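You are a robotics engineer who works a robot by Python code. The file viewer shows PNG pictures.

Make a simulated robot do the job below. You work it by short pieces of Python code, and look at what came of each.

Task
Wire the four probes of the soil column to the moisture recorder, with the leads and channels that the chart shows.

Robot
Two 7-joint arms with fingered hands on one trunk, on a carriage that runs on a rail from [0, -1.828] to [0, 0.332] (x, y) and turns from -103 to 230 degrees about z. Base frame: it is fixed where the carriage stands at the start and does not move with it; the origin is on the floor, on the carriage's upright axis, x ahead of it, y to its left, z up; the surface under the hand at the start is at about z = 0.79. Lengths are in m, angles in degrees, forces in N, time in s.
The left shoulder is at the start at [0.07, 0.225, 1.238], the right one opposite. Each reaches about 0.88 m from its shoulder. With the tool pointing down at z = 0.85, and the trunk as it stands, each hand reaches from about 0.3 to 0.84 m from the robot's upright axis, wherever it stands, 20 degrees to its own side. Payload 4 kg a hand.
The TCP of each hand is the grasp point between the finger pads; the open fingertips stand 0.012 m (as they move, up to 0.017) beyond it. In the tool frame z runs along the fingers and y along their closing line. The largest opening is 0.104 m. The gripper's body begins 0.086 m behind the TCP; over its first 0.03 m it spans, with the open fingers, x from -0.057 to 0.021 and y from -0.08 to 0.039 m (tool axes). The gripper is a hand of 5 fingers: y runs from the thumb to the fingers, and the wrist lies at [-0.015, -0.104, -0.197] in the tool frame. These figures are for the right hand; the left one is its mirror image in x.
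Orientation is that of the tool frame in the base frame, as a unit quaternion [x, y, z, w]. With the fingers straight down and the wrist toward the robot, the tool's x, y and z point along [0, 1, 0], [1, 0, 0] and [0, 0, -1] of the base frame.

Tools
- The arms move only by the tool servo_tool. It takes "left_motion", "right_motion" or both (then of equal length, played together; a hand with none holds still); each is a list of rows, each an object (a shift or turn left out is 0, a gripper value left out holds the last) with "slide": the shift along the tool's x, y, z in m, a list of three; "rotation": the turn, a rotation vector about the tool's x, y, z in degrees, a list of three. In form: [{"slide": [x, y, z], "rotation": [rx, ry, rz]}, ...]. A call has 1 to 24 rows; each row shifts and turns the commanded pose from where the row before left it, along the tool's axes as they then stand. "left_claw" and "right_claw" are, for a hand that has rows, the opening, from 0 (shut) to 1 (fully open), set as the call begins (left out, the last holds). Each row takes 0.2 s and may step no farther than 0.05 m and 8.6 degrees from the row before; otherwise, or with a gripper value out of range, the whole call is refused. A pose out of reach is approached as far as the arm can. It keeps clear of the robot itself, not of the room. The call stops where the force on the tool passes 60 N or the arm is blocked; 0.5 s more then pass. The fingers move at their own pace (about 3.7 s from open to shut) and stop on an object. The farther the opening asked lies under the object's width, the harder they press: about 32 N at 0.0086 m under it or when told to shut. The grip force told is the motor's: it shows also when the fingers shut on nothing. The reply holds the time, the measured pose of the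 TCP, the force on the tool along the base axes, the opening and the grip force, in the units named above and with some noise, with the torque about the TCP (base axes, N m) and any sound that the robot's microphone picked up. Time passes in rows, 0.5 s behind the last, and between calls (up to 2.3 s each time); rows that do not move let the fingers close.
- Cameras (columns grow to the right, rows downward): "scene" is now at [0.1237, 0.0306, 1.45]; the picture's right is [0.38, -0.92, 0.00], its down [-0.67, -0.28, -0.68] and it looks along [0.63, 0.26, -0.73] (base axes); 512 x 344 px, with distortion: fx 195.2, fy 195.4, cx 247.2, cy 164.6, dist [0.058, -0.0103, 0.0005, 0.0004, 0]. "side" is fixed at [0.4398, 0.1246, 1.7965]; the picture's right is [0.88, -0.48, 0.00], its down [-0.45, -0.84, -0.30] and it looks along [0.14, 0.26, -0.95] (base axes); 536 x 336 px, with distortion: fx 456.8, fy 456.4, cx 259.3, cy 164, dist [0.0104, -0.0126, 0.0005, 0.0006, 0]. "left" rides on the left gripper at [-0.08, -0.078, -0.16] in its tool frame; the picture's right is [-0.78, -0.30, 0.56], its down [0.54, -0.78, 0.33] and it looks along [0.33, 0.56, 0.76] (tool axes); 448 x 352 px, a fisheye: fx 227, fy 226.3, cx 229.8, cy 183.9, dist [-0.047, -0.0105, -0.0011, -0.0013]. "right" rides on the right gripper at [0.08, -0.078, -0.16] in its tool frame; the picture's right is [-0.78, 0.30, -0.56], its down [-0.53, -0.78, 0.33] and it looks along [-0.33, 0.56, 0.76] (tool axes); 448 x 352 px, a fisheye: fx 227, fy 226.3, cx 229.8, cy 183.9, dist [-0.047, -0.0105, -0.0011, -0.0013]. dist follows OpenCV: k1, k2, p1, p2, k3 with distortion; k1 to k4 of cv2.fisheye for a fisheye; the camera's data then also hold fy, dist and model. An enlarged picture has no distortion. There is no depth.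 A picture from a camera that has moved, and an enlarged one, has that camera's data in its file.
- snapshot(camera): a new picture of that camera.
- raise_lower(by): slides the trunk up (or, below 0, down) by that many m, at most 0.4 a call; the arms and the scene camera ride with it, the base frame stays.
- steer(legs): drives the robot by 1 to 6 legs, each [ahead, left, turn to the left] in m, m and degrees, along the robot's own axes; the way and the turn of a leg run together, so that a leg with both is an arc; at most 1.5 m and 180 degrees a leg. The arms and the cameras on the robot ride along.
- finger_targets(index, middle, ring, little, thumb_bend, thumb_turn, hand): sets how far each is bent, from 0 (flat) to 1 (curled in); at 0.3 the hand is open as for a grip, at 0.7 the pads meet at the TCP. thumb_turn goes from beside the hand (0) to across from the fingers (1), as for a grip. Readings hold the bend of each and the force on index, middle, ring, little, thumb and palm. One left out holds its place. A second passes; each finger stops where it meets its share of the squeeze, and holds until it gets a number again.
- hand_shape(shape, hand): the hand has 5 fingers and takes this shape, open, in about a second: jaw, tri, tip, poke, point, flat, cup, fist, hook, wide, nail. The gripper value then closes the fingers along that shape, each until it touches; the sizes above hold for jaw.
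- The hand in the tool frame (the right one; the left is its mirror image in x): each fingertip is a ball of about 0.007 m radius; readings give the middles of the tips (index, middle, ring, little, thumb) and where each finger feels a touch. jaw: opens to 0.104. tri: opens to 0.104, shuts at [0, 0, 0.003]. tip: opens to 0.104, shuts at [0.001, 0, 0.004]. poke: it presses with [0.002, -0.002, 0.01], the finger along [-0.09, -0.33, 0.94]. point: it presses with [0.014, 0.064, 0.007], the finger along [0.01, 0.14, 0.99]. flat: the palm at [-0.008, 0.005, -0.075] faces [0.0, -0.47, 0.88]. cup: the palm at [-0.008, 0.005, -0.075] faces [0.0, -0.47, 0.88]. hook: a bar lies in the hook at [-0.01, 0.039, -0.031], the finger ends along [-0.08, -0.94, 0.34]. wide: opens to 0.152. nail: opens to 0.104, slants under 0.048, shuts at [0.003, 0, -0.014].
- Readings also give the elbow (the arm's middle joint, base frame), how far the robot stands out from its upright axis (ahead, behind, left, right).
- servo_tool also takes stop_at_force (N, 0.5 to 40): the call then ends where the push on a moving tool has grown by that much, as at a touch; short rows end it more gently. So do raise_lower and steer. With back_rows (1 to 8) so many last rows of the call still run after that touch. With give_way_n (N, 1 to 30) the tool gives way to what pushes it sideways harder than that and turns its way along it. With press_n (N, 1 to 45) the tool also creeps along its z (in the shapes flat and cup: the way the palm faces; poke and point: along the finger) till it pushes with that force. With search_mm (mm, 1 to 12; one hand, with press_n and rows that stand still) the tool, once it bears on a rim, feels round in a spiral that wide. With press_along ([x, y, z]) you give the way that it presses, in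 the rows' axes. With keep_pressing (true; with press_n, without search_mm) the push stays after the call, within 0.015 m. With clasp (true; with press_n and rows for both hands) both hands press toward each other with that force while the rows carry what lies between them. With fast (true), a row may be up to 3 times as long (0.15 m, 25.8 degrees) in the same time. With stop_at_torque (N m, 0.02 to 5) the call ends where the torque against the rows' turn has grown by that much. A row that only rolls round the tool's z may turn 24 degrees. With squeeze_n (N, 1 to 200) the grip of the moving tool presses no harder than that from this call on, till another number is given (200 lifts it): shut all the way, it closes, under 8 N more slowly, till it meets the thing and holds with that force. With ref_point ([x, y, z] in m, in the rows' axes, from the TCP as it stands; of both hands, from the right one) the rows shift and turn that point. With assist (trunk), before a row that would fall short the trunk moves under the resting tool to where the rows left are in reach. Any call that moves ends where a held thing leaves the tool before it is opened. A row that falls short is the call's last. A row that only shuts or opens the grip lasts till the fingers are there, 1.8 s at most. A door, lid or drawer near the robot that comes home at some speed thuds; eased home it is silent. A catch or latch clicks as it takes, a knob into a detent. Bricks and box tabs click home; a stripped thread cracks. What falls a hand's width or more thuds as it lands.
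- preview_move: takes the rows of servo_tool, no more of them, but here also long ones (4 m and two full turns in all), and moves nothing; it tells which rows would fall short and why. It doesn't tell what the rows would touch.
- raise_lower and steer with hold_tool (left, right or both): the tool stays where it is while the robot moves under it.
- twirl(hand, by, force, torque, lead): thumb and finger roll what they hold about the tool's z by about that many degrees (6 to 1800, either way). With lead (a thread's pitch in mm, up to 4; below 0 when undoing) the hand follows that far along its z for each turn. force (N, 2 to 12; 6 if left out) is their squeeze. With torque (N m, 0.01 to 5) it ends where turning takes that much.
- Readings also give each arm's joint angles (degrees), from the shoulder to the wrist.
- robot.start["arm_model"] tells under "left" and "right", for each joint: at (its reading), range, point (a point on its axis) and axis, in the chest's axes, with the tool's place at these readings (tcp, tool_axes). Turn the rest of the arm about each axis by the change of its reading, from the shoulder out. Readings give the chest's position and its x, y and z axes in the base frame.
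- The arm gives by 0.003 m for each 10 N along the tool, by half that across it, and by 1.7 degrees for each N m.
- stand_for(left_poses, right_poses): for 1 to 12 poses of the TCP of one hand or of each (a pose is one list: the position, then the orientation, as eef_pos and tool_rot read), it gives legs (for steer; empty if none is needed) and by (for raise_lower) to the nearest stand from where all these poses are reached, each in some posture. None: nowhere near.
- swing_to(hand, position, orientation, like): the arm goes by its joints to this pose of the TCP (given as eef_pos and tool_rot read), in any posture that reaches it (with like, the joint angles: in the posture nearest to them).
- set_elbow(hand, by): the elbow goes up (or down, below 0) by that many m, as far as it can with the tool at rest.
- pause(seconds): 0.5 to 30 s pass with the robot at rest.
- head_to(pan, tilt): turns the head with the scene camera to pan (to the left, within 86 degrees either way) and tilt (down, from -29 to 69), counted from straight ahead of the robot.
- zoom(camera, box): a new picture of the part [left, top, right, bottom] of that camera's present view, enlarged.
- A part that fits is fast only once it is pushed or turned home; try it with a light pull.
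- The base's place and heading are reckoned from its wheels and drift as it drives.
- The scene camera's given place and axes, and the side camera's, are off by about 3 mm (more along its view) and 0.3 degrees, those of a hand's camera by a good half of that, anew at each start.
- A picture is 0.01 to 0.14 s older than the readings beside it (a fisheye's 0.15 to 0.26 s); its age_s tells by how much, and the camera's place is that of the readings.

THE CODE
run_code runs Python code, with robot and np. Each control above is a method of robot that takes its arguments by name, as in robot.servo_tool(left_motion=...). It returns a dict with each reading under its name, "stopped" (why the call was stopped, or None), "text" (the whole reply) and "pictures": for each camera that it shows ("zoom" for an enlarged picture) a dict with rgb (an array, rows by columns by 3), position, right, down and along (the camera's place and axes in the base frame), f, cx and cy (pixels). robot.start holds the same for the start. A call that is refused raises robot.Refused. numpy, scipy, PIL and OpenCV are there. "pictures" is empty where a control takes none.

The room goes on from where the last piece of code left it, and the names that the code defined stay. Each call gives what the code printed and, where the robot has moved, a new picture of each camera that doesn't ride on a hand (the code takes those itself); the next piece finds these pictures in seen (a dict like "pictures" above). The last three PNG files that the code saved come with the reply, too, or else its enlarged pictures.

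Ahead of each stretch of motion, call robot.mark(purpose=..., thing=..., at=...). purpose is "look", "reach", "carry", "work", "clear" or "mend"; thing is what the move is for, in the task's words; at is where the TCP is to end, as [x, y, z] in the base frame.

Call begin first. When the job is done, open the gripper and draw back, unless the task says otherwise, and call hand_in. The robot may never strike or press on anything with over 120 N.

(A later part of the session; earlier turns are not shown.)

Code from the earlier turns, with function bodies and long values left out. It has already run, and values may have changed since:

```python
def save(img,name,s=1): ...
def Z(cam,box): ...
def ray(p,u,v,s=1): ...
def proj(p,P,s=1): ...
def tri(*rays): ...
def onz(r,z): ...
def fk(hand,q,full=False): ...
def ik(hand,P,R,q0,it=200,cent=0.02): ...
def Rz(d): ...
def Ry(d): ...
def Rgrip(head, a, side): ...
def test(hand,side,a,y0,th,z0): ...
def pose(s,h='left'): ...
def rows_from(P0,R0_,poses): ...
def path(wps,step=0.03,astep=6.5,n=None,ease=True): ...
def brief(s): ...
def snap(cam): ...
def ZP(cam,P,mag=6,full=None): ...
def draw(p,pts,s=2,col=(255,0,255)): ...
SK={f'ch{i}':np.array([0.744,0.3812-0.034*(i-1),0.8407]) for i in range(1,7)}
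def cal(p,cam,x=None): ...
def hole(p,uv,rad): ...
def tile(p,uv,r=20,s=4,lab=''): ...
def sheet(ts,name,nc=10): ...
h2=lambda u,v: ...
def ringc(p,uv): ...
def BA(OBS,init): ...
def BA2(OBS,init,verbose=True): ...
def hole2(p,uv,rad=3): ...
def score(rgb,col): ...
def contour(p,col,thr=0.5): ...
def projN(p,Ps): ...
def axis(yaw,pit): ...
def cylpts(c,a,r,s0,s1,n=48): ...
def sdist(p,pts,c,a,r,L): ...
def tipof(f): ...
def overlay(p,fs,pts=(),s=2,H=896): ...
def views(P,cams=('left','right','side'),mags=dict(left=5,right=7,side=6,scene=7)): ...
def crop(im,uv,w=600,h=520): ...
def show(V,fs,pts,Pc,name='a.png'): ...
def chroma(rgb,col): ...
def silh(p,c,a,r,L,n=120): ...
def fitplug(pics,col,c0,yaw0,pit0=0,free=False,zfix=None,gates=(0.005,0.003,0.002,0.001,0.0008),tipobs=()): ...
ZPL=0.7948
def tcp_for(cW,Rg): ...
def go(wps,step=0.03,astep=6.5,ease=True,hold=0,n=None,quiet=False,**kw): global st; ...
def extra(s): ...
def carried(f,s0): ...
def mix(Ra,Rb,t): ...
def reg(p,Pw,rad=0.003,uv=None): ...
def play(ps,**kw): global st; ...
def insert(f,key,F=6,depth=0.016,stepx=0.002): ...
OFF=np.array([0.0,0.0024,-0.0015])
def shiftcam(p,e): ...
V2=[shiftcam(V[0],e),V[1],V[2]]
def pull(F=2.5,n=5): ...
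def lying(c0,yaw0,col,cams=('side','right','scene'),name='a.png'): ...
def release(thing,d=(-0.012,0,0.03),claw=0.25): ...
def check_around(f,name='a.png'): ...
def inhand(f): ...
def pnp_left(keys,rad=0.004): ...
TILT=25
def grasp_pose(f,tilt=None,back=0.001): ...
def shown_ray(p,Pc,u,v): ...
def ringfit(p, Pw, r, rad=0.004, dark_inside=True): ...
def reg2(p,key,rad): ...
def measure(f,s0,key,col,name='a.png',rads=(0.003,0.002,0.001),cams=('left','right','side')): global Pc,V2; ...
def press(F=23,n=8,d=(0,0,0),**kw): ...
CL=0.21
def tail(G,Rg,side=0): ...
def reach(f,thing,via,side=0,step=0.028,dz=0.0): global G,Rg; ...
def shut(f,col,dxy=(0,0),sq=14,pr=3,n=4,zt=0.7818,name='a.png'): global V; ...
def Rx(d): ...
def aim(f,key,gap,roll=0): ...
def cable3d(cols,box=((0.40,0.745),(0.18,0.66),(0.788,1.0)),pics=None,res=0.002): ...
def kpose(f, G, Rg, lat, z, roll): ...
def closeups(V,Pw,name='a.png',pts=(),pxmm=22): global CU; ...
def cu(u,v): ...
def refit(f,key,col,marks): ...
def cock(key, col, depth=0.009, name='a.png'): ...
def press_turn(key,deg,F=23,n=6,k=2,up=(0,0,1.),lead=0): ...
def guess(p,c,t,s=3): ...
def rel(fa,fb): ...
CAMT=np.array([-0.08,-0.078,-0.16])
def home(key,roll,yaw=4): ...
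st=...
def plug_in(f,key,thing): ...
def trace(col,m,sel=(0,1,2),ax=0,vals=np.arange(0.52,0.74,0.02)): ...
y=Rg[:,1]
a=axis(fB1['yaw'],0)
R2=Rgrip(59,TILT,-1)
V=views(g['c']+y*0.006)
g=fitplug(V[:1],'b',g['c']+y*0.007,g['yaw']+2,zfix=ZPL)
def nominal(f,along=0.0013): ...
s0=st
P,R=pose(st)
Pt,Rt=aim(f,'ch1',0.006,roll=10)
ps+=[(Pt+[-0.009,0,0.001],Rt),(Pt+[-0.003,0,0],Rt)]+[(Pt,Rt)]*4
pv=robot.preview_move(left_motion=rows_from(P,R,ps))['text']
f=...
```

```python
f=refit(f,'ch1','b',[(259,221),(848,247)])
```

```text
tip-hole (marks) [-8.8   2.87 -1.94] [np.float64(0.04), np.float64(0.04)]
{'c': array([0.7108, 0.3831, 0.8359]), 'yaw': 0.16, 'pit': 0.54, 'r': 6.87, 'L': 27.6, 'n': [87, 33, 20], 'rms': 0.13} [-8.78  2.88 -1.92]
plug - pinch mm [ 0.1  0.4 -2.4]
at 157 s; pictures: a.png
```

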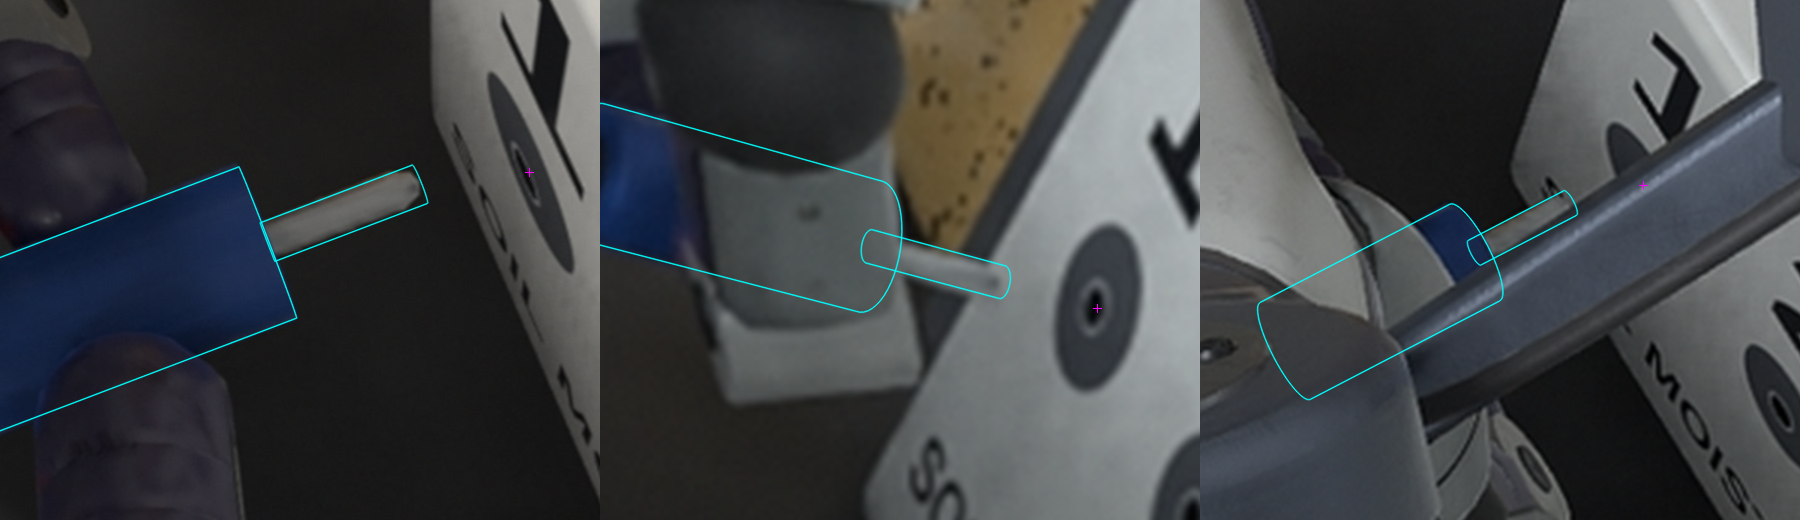

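```python
s0=st;ok=plug_in(f,'ch1','blue plug into channel 1');print(ok)
if ok:pull(3,6)
Pc=SK['ch1']-[0.015,0,0];V=views(Pc);show(V,[],[SK['ch1']],Pc)
save(Z('right',[40,70,150,170])['rgb'],'b.png',3)
zz=cal(Z('side',[190,65,350,225]),'side');save(zz['rgb'],'c.png',3)
```

```text
t 158.5 stopped None pos [0.7259, 0.376, 0.8271] F [-2.7, 1.0, -0.9] T [0.0, -0.04, 0.02] w 0.0089 grip 10.6 ff [6.8, 0.0, 0.0, 0.0, 6.2, 0.0]
   tips [-0.0039, 0.0113, -0.0141] [-0.0028, -0.0132, -0.0161] q [36.1, 16.0, -16.1, 66.4, -10.1, -86.9, 114.3] elbow [0.3206, 0.3845, 0.9849] chest [-0.0007, 0.1207, 1.2398]
    ['left_touch: [[-0.0043, 0.0063, -0.0128], -, -, -, [-0.0016, -0.0077, -0.0143]]', "left joints allow a turn about the tool's z of: [200.0, -70.0]"]
depth mm 3.7197458789434146
t 159.6 stopped None pos [0.7274, 0.3762, 0.8265] F [-3.3, 0.4, -0.6] T [-0.03, -0.02, -0.04] w 0.0075 grip 32.1 ff [24.8, 0.0, 0.0, 0.1, 24.2, 0.0]
   tips [-0.0039, 0.0101, -0.0135] [-0.0021, -0.0119, -0.0161] q [36.4, 15.9, -16.1, 65.8, -10.2, -86.7, 114.3] elbow [0.3234, 0.3867, 0.9855] chest [-0.0007, 0.121, 1.2398]
    ['left_touch: [[-0.0046, 0.0063, -0.0135], -, -, -, [-0.003, -0.0075, -0.014]]', "left joints allow a turn about the tool's z of: [200.0, -70.0]"]
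depth mm 5.219745878943471
t 161.8 stopped None pos [0.7378, 0.3746, 0.8262] F [-19.0, 1.0, 1.9] T [0.0, -0.26, 0.08] w 0.0075 grip 32.3 ff [30.4, 0.0, 0.1, 0.0, 29.5, 0.0]
   tips [-0.0039, 0.0101, -0.0135] [-0.0006, -0.0125, -0.0158] q [40.6, 13.7, -16.1, 58.1, -12.3, -86.4, 117.8] elbow [0.3456, 0.3705, 0.9992] chest [-0.003, 0.12, 1.2408]
    ['left_touch: [[-0.0033, 0.0063, -0.013], -, -, -, [-0.0025, -0.0062, -0.0139]]', "left joints allow a turn about the tool's z of: [190.0, -50.0]", 'heard: snap']
   moved mm [10.4 -1.6 -0.3]
depth mm 15.619745878943437
True
t 163.2 stopped None pos [0.7345, 0.3752, 0.8256] F [4.5, 2.5, -0.8] T [0.03, 0.09, -0.04] w 0.0068 grip 31.9 ff [28.6, 0.0, 0.0, 0.1, 26.7, 0.1]
   tips [-0.0039, 0.0101, -0.0135] [-0.0031, -0.0124, -0.0162] q [39.2, 14.0, -15.8, 61.0, -12.3, -87.5, 117.4] elbow [0.3365, 0.373, 0.9956] chest [-0.0007, 0.1205, 1.2398]
    ['left_touch: [[-0.0046, 0.0057, -0.012], -, -, -, [-0.0041, -0.0067, -0.0125]]', "left joints allow a turn about the tool's z of: [200.0, -60.0]"]
   moved mm [-3.3  0.6 -0.6]
at 163 s; pictures: scene, side, a.png, b.png, c.png
```

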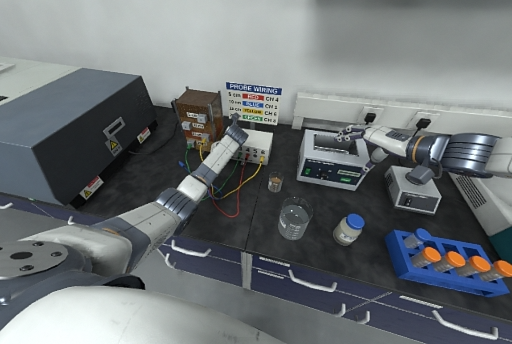

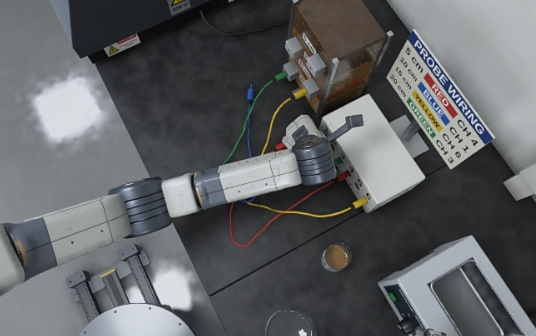

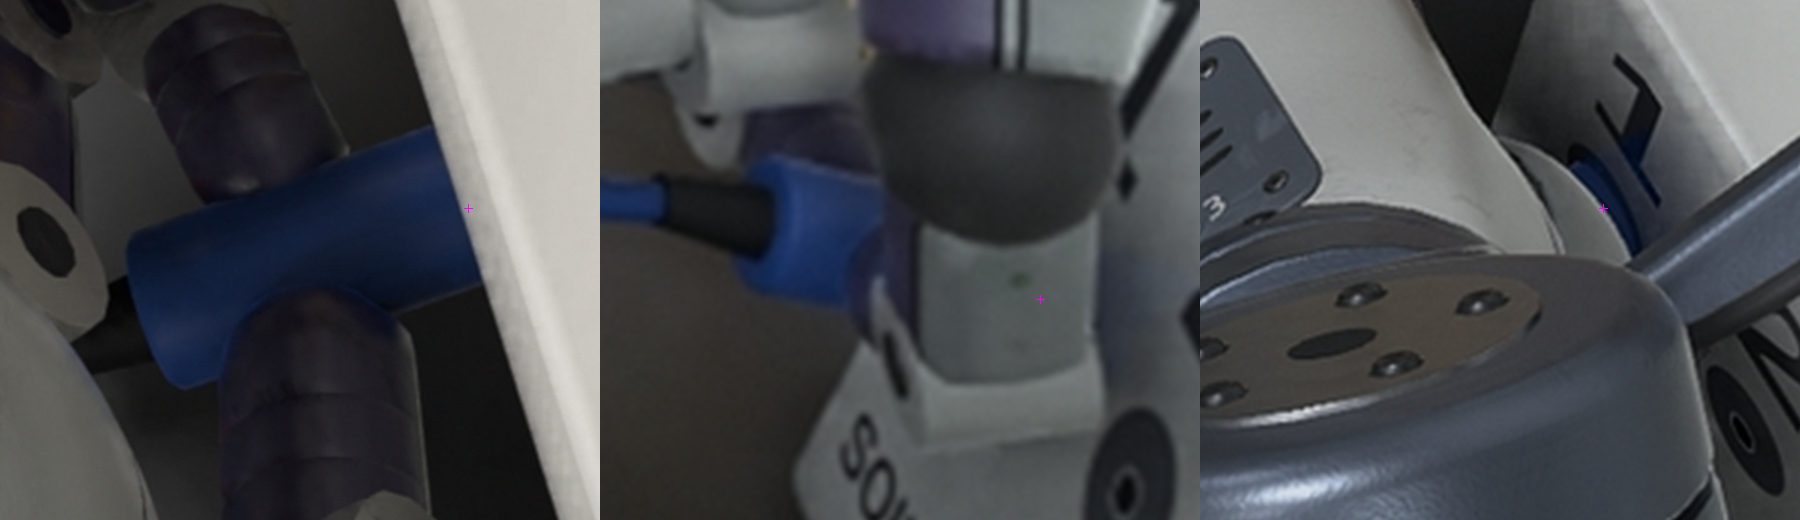

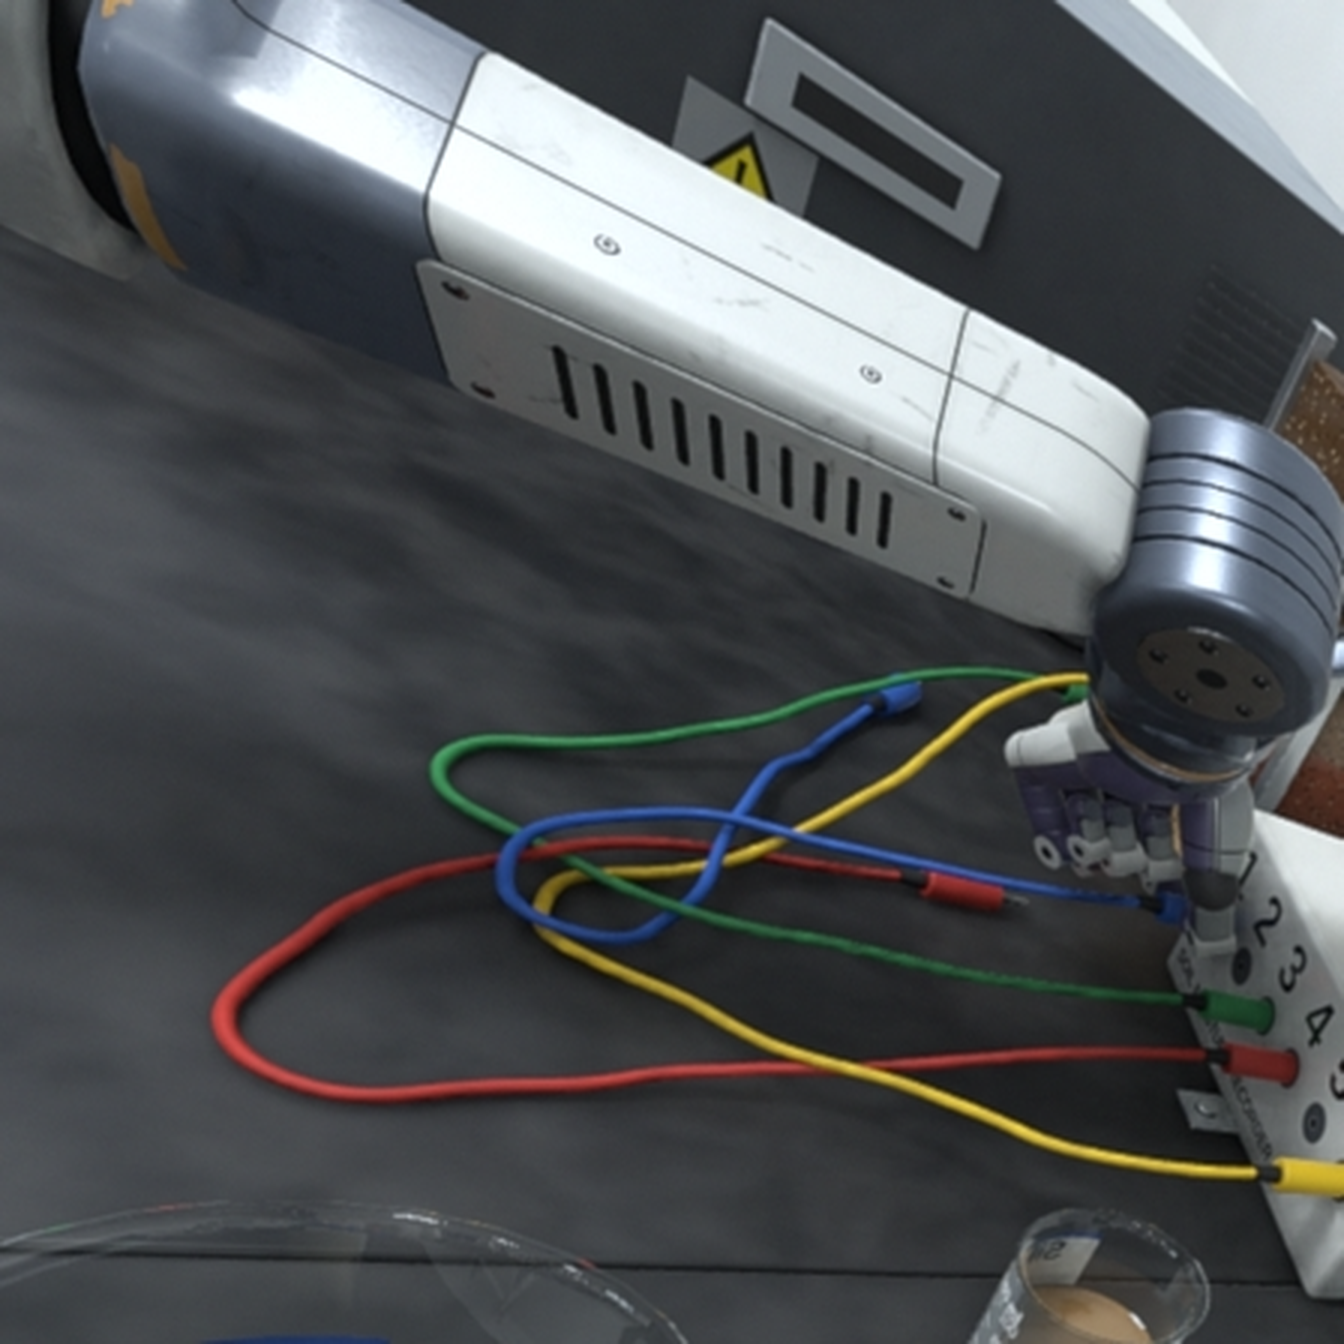

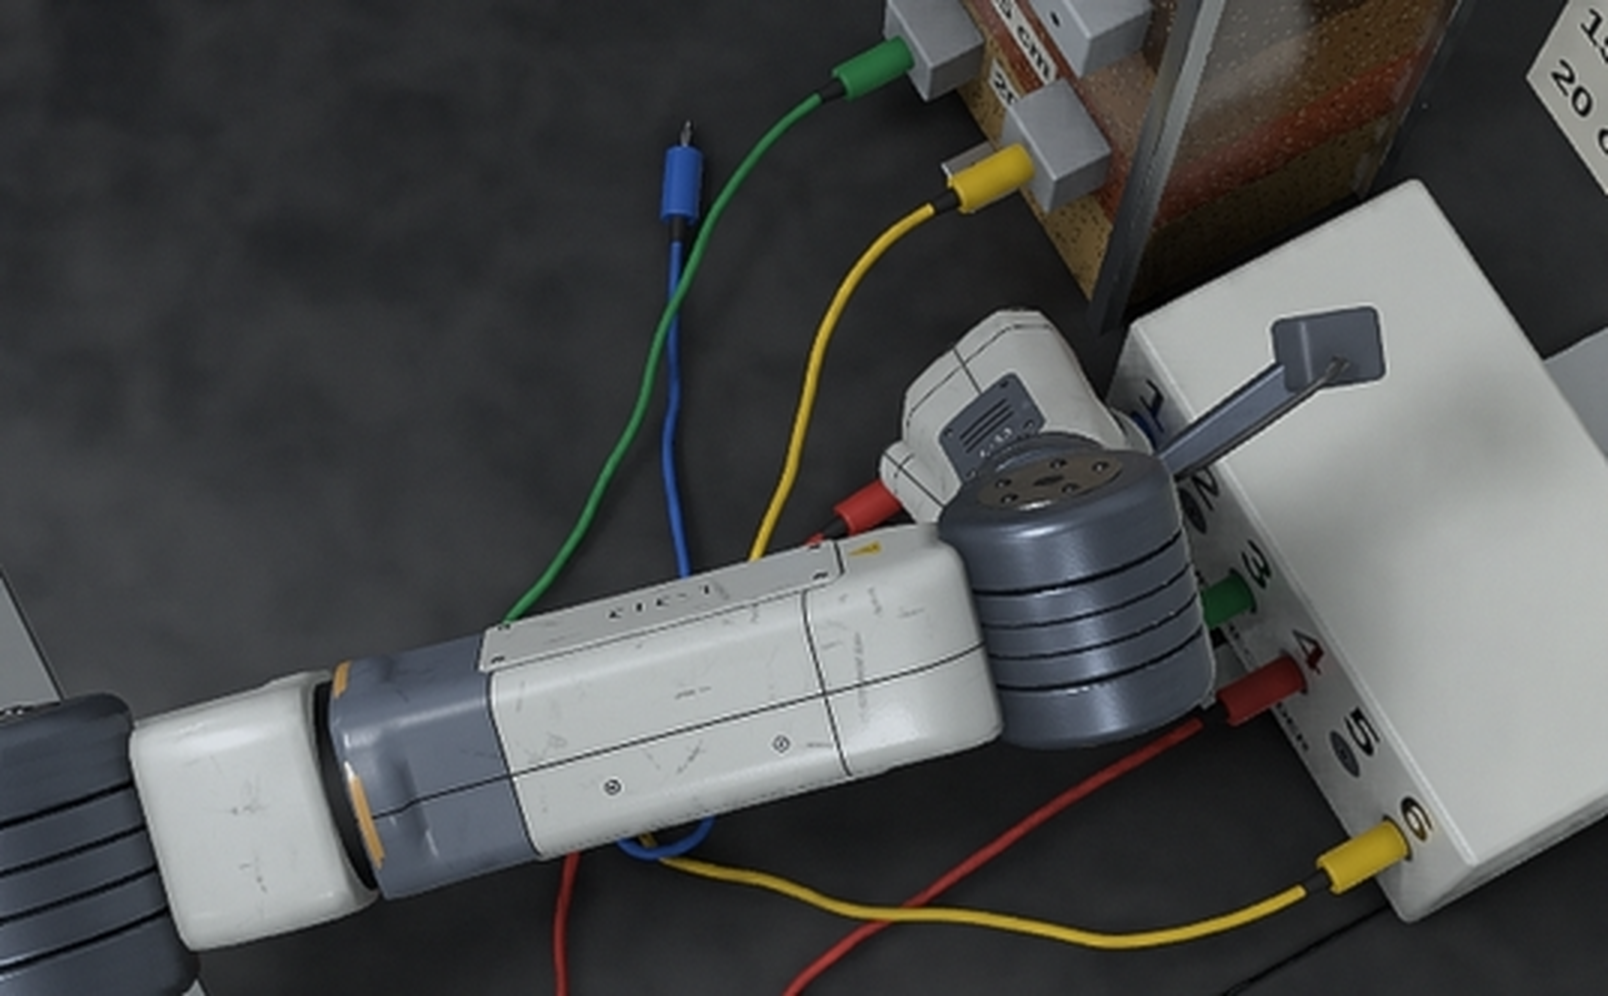

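```python
fB2=lying(*guess(zz,(681,183),(688,122)),'b',cams=('side','scene'),name='c.png')
CAX=np.array([[-0.7778,0.5324,0.3338],[-0.2941,-0.7778,0.5556],[0.5554,0.334,0.7616]])
def cube(P,R,h=0.0115,b=0.0125,n=2):
    t=np.linspace(-1,1,n);g=np.stack(np.meshgrid(t,t,t),-1).reshape(-1,3)*h-[0,0,b]
    return P+OFF+(R@(CAMT+g@CAX.T).T).T
P,R=pose(st);cb=cube(P,R)
show(views(cb.mean(0),('side','right','scene'),dict(side=5,right=5,scene=6)),[],cb,cb.mean(0))
def boxd(pts,lo,hi):return np.linalg.norm(np.maximum(np.maximum(np.array(lo)-pts,pts-np.array(hi)),0),axis=1).min()
def clear(P,R):
    c=cube(P,R,n=7);return {k:round(boxd(c,SK[k]-[0,0.018,0.016],SK[k]+[0.03,0.018,0.016])*1e3) for k in('p5','p10')},round((0.77-c[:,0].max())*1e3)
for dy in (0,-5,-10):
    G_,R_=grasp_pose(dict(fB2,yaw=fB2['yaw']+dy),back=0.002);print(dy,clear(G_,R_),clear(G_+[0,0,0.018],R_),ik('left',Rz(9)@(G_-st['chest position']),Rz(9)@R_,[45,15,-5,40,-25,-100,150])[:2])
```

```text
{'c': array([0.6555, 0.5647, 0.7948]), 'yaw': 57.52, 'pit': 0.0, 'r': 6.87, 'L': 27.6, 'n': [110, 106], 'rms': 0.111}
0 ({'p5': 20, 'p10': 11}, 21) ({'p5': 20, 'p10': 20}, 21) (array([ 56.7307,  15.9894,   3.9832,  12.9467, -34.8686, -89.2033, 154.9071]), np.float64(3.943734077299124e-08))
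-5 ({'p5': 17, 'p10': 18}, 25) ({'p5': 17, 'p10': 25}, 25) (array([ 48.5844,  13.7806,  11.7978,  28.7263, -41.9587, -91.3992, 145.739 ]), np.float64(4.224114819681533e-16))
-10 ({'p5': 14, 'p10': 24}, 30) ({'p5': 14, 'p10': 32}, 30) (array([ 44.0452,  12.5725,  13.6725,  37.1838, -43.703 , -90.7138, 139.2543]), np.float64(3.577614519425071e-16))
at 163 s; pictures: c.png, a.png
```

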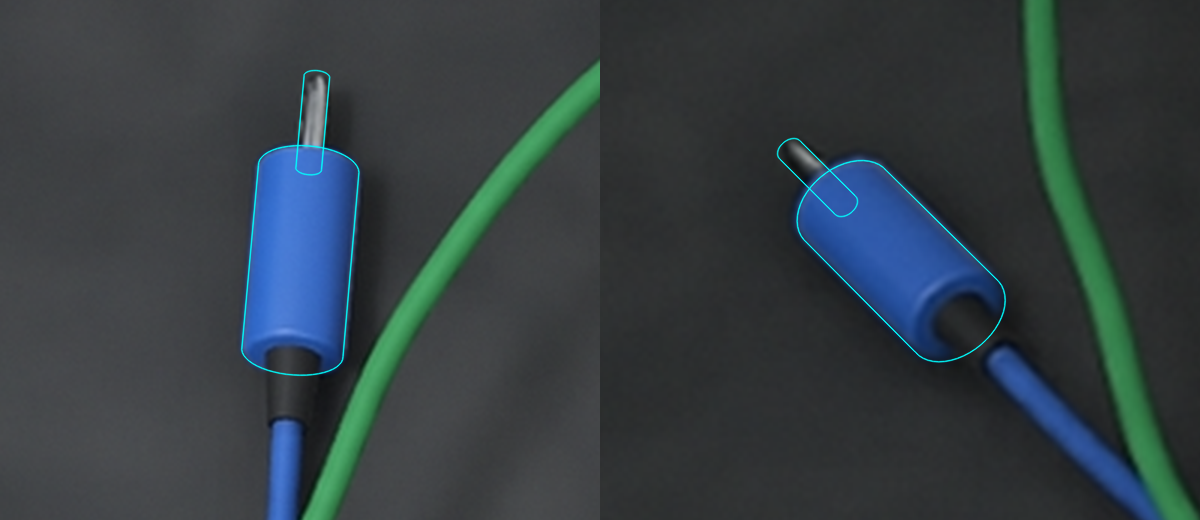

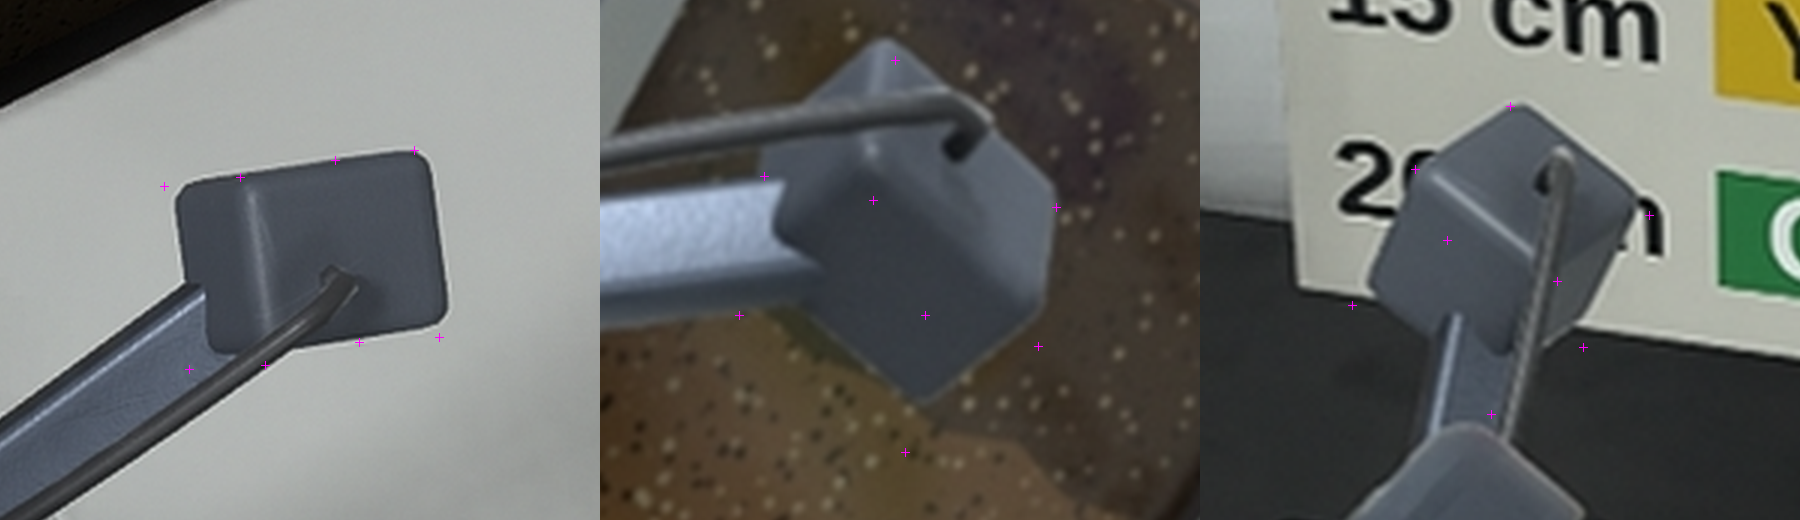

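```python
cube.__defaults__=(0.0115,0.016,2)
release('blue plug in channel 1',d=(-0.018,0.004,0.028),claw=CL)
G,Rg=grasp_pose(dict(fB2,yaw=fB2['yaw']-5),back=0.0015);P,R=pose(st);y=Rg[:,1]
robot.mark(purpose='reach',thing='blue lead, second plug',at=G.tolist())
ps=path([(P,R),(np.array([0.655,0.41,0.888]),mix(R,Rg,0.25)),(np.array([0.615,0.52,0.878]),mix(R,Rg,0.65)),(G+y*0.046+[0,0,0.045],Rg)],step=0.028,astep=6,ease=False)
ps+=[(G+y*u+[0,0,z],Rg) for u,z in ((0.043,0.027),(0.034,0.02),(0.022,0.019),(0.011,0.019),(0.002,0.018),(0,0.012),(0,0.007),(0,0.0035),(0,0.002))];print(len(ps),[clear(*p) for p in ps[-6:]])
pv=robot.preview_move(left_motion=rows_from(P,R,ps))['text'];print(pv)
if pv.startswith('every'):
    play(ps);print('err',((pose(st)[0]-G)*1e3).round(1))
    V=check_around(fB2)
    save(np.hstack([draw(ZP('left',fB2['c'],2),[]),draw(ZP('right',fB2['c']+[0,0,0.05],6),[])]),'b.png')
```

```text
t 166.2 stopped None pos [0.7153, 0.3767, 0.8531] F [-0.5, 1.1, 0.3] T [-0.03, 0.02, -0.02] w 0.0219 grip 0.1 ff [0.0, 0.1, 0.0, 0.0, 0.0, 0.0]
   tips [-0.0029, 0.0184, -0.0139] [-0.0018, -0.0195, -0.0153] q [36.2, 15.5, -14.5, 71.0, -11.8, -93.9, 115.3] elbow [0.3238, 0.3856, 0.9871] chest [0.0003, 0.1203, 1.2397]
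    ["left joints allow a turn about the tool's z of: [120.0, -90.0]"]
20 [({'p5': 26, 'p10': 29}, 32), ({'p5': 17, 'p10': 27}, 25), ({'p5': 15, 'p10': 23}, 23), ({'p5': 15, 'p10': 20}, 23), ({'p5': 15, 'p10': 19}, 23), ({'p5': 15, 'p10': 18}, 23)]
every row is in reach
left fingertips at the last pose, as now bent (base frame): [[0.64, 0.574, 0.799], [0.643, 0.542, 0.824], [0.634, 0.525, 0.825], [0.627, 0.513, 0.825], [0.669, 0.551, 0.799]]
t 170.4 stopped None pos [0.6567, 0.5643, 0.785] F [-1.0, 0.6, 1.5] T [-0.04, 0.0, -0.03] w 0.0218 grip 0.0 ff [0.0, 0.0, 0.0, 0.1, 0.0, 0.1]
   tips [-0.0029, 0.0184, -0.0139] [-0.0018, -0.0195, -0.0153] q [48.4, 17.5, -3.8, 29.1, -26.4, -94.0, 149.0] elbow [0.3738, 0.3922, 1.0391] chest [0.0005, 0.1202, 1.2399]
    ["left joints allow a turn about the tool's z of: [170.0, -10.0]"]
err [ 0.4 -0.6  2.9]
at 170 s; pictures: scene, side, a.png, b.png
```

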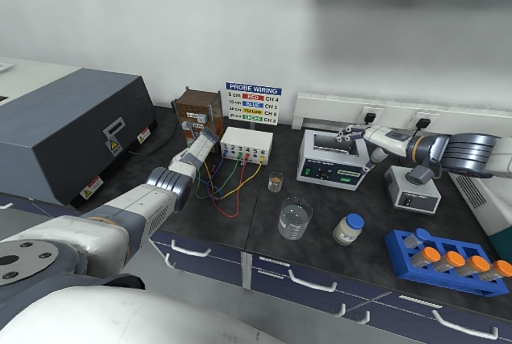

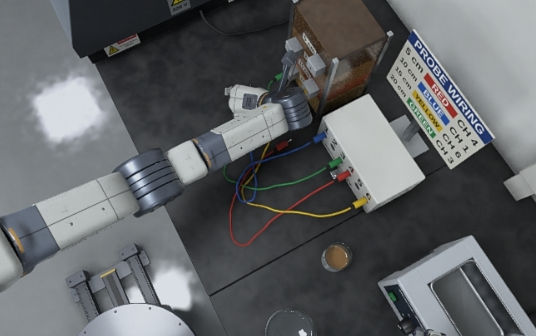

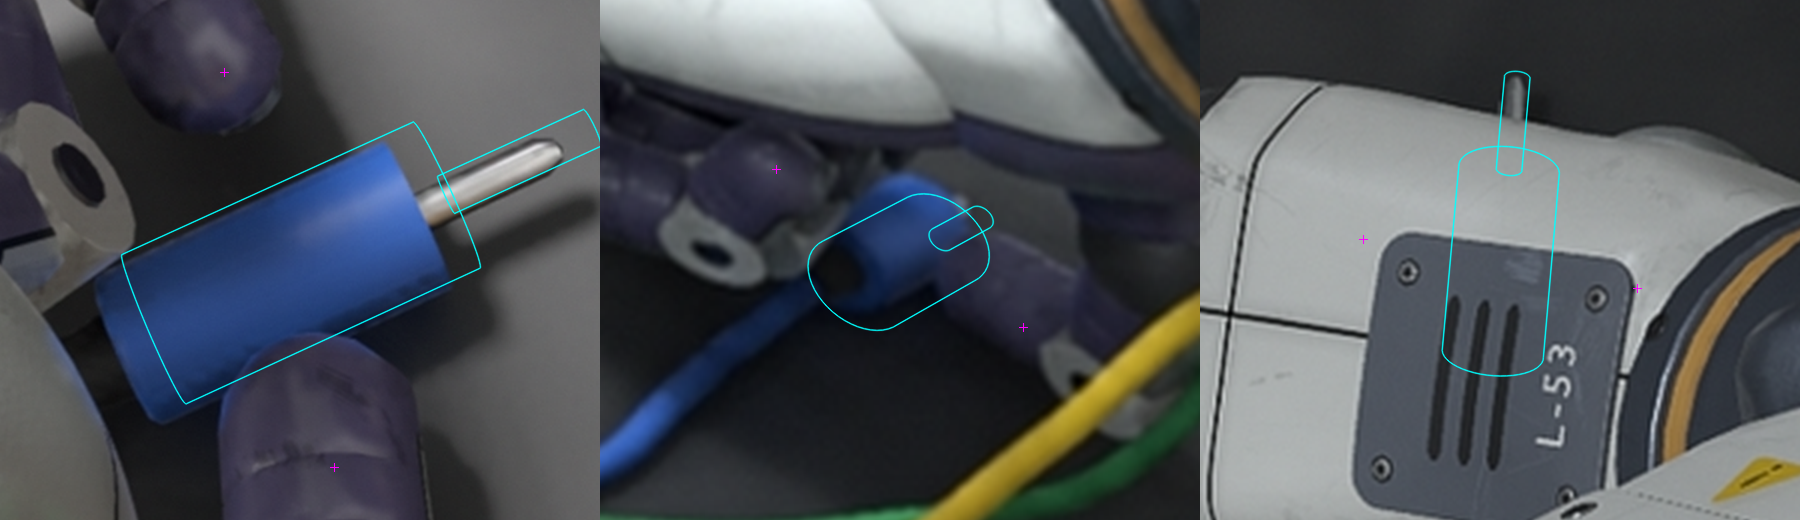

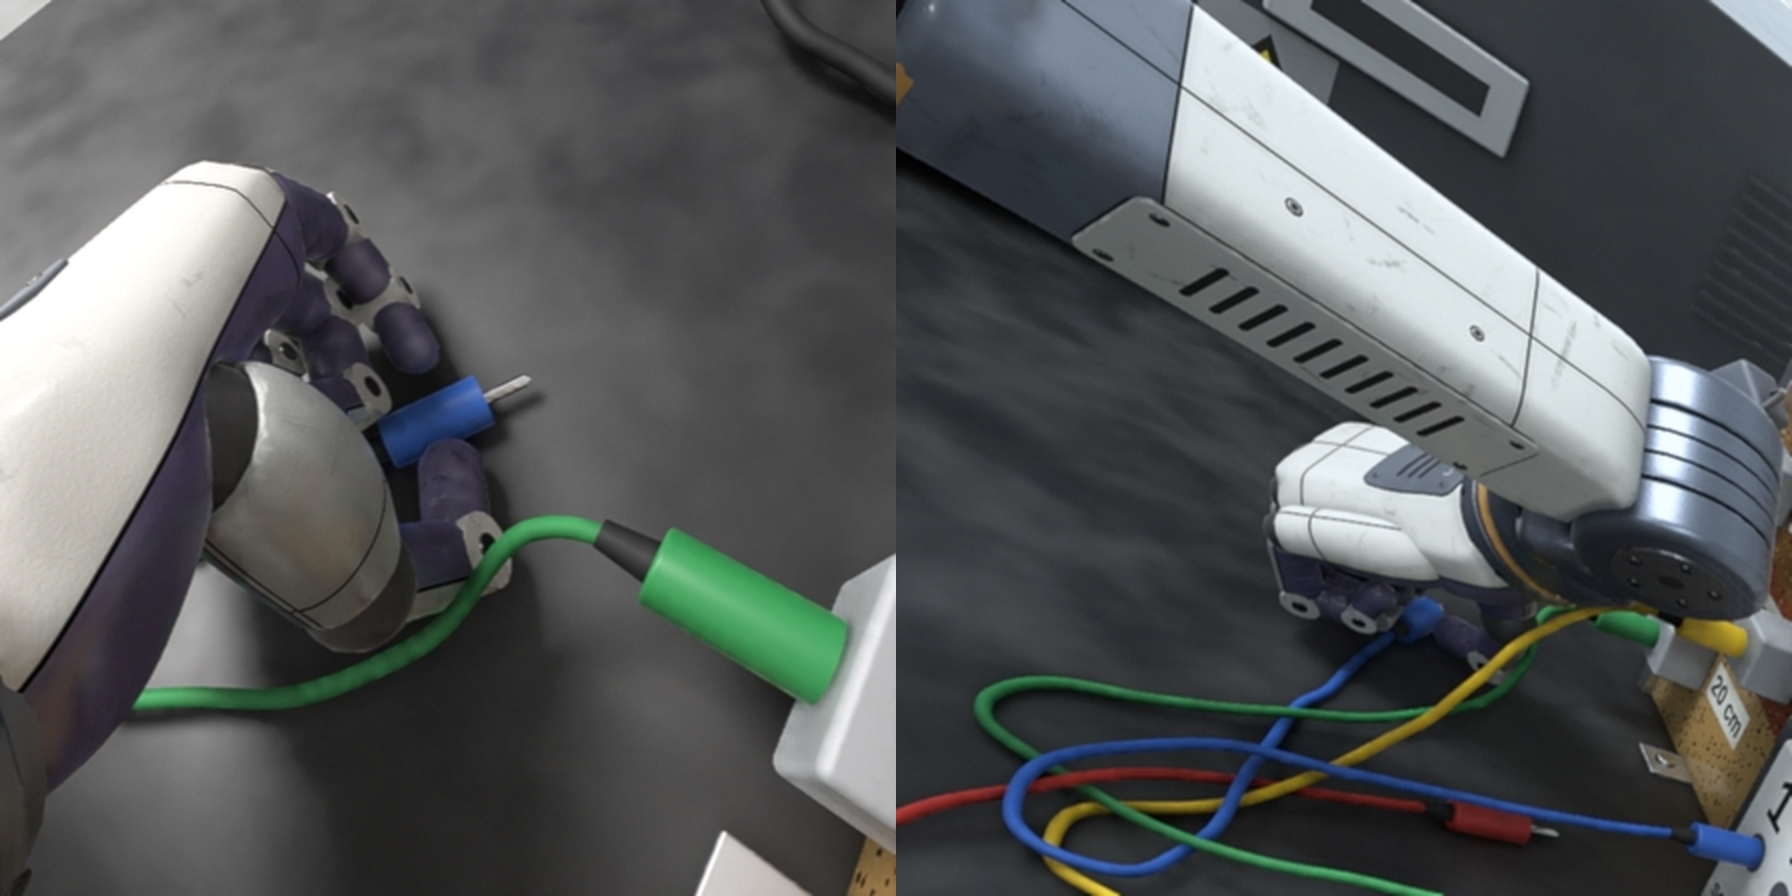

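```python
a=axis(fB2['yaw'],0)
f=shut(dict(fB2,c=fB2['c']-a*0.003),'b',dxy=tuple((-a*0.001-y*0.001)[:2]),pr=4.5,n=5,zt=0.7825)
```

```text
t 172.0 stopped None pos [0.6574, 0.564, 0.7836] F [0.3, 1.7, 5.4] T [-0.07, -0.01, 0.01] w 0.0079 grip 14.1 ff [15.0, 0.1, 0.0, 0.0, 14.4, 0.1]
   tips [-0.0054, 0.0097, -0.0145] [-0.0029, -0.0132, -0.0159] q [48.9, 17.3, -3.9, 27.8, -26.6, -93.2, 149.6] elbow [0.3745, 0.3919, 1.0415] chest [0.0, 0.12, 1.2399]
    ['left_touch: [[-0.0036, 0.0057, -0.0134], -, -, -, [-0.0027, -0.0085, -0.0142]]', "left joints allow a turn about the tool's z of: [170.0, -10.0]"]
{'c': array([0.6543, 0.564 , 0.7948]), 'yaw': 50.29, 'pit': 0.0, 'r': 6.87, 'L': 27.6, 'n': [83, 19, 0], 'rms': 0.167}
plug - pinch mm [-2.8  0.8 -2.8]
at 172 s; pictures: scene, side, a.png
```

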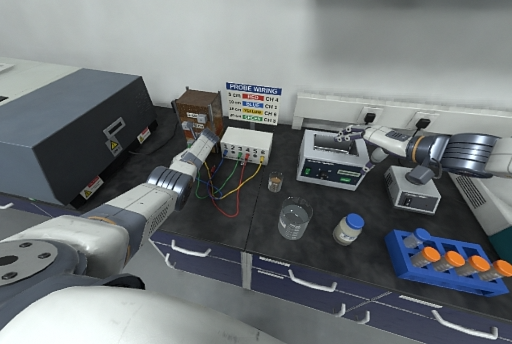

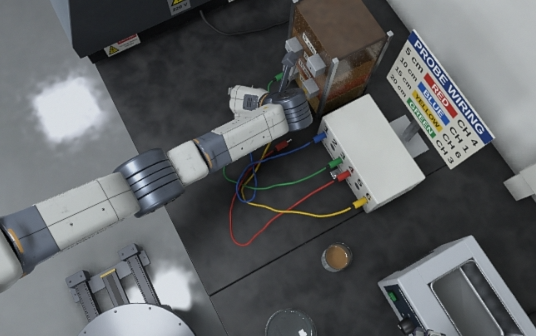

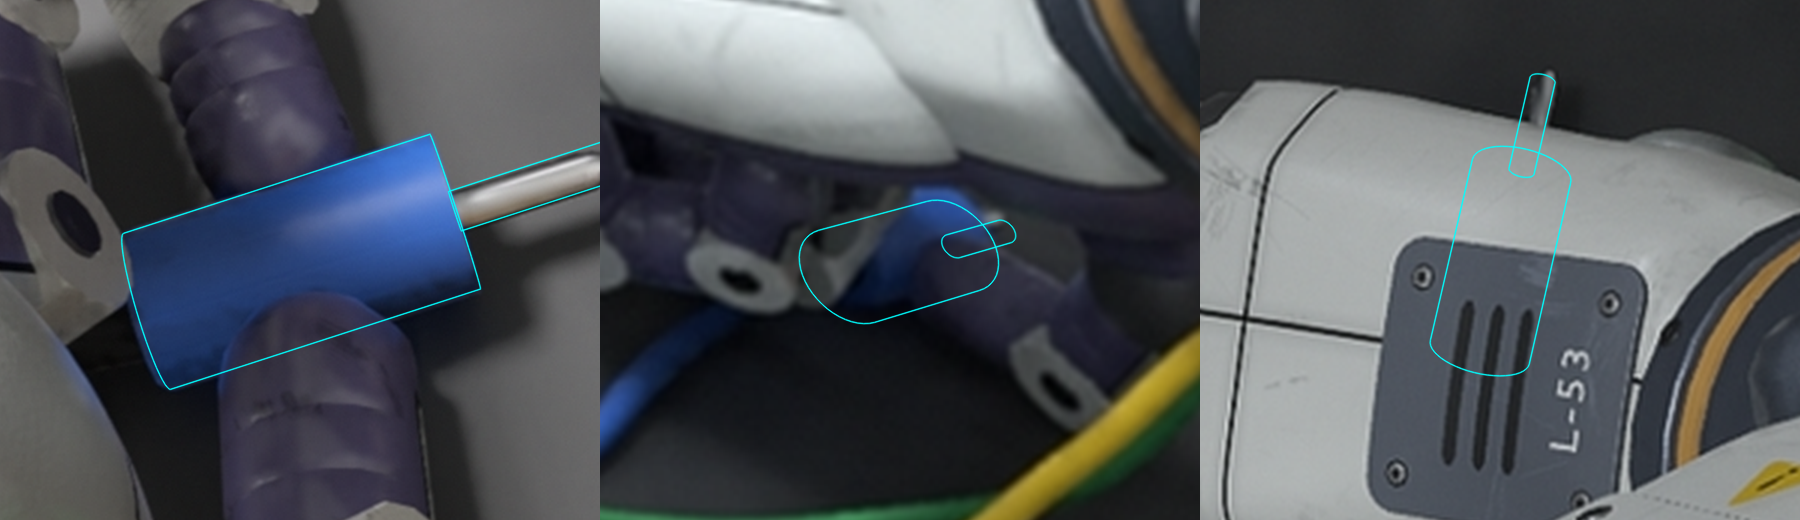

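```python
f=nominal(f,0.0);s0=st;P,R=pose(st);Pt,Rt=aim(f,'p10',0.006,roll=15)
robot.mark(purpose='carry',thing='blue lead to the 10 cm probe',at=Pt.tolist())
ps=[(P+[-0.001,0,0.005],R),(P+[-0.004,0.002,0.013],R)]
ps+=path([ps[-1],(np.array([0.638,0.577,0.825]),mix(R,Rt,0.25)),(np.array([0.648,0.572,0.885]),mix(R,Rt,0.7)),(Pt+[-0.02,0.001,-0.003],Rt)],step=0.018,astep=6,ease=False)
ps+=[(Pt+[-0.009,0,0],Rt),(Pt+[-0.003,0,0],Rt)]+[(Pt,Rt)]*4;print(len(ps),[clear(*p) for p in ps[:8]])
pv=robot.preview_move(left_motion=rows_from(P,R,ps+[(Pt+[0.03,0,0],Rz(5)@Rt)]))['text'];print(pv)
if pv.startswith('every'):
    play(ps)
    if not st['stopped']:
        f=measure(f,s0,'p10','b',rads=(0.004,0.003,0));inhand(f);closeups(V2,SK['p10']-[0.008,0,0],'b.png',pts=[tipof(f),SK['p10']])
save(Z('side',[190,35,350,225])['rgb'],'c.png',3)
```

```text
18 [({'p5': 15, 'p10': 21}, 24), ({'p5': 18, 'p10': 26}, 27), ({'p5': 31, 'p10': 43}, 44), ({'p5': 44, 'p10': 61}, 57), ({'p5': 57, 'p10': 78}, 65), ({'p5': 68, 'p10': 95}, 71), ({'p5': 79, 'p10': 112}, 77), ({'p5': 91, 'p10': 128}, 80)]
every row is in reach
left fingertips at the last pose, as now bent (base frame): [[0.74, 0.565, 0.935], [0.713, 0.557, 0.969], [0.695, 0.551, 0.971], [0.683, 0.55, 0.971], [0.74, 0.543, 0.942]]
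t 175.7 stopped None pos [0.7138, 0.5513, 0.9234] F [-0.5, 0.1, -0.2] T [-0.02, 0.02, 0.06] w 0.0069 grip 6.2 ff [6.8, 0.0, 0.0, 0.0, 6.9, 0.1]
   tips [-0.0034, 0.0098, -0.0131] [-0.0021, -0.0128, -0.0157] q [37.1, 30.6, 1.0, 71.9, 1.8, -91.7, 96.5] elbow [0.3208, 0.4732, 1.0209] chest [0.0006, 0.1202, 1.24]
    ['left_touch: [[-0.0029, 0.0053, -0.0124], -, -, -, [-0.0024, -0.0079, -0.0143]]', "left joints allow a turn about the tool's z of: [90.0, -60.0]"]
reg mm [-0.   -0.47] 0.81
reg mm [-2.33 -2.66] 0.92
{'c': array([0.7097, 0.5563, 0.9342]), 'yaw': 2.39, 'pit': -0.9, 'r': 6.87, 'L': 27.6, 'n': [95, 56, 31], 'rms': 0.123} tip-hole mm [-8.89  2.41 -4.52]
plug - pinch mm [-0.8  0.5 -1.9]
at 176 s; pictures: scene, side, a.png, b.png, c.png
```

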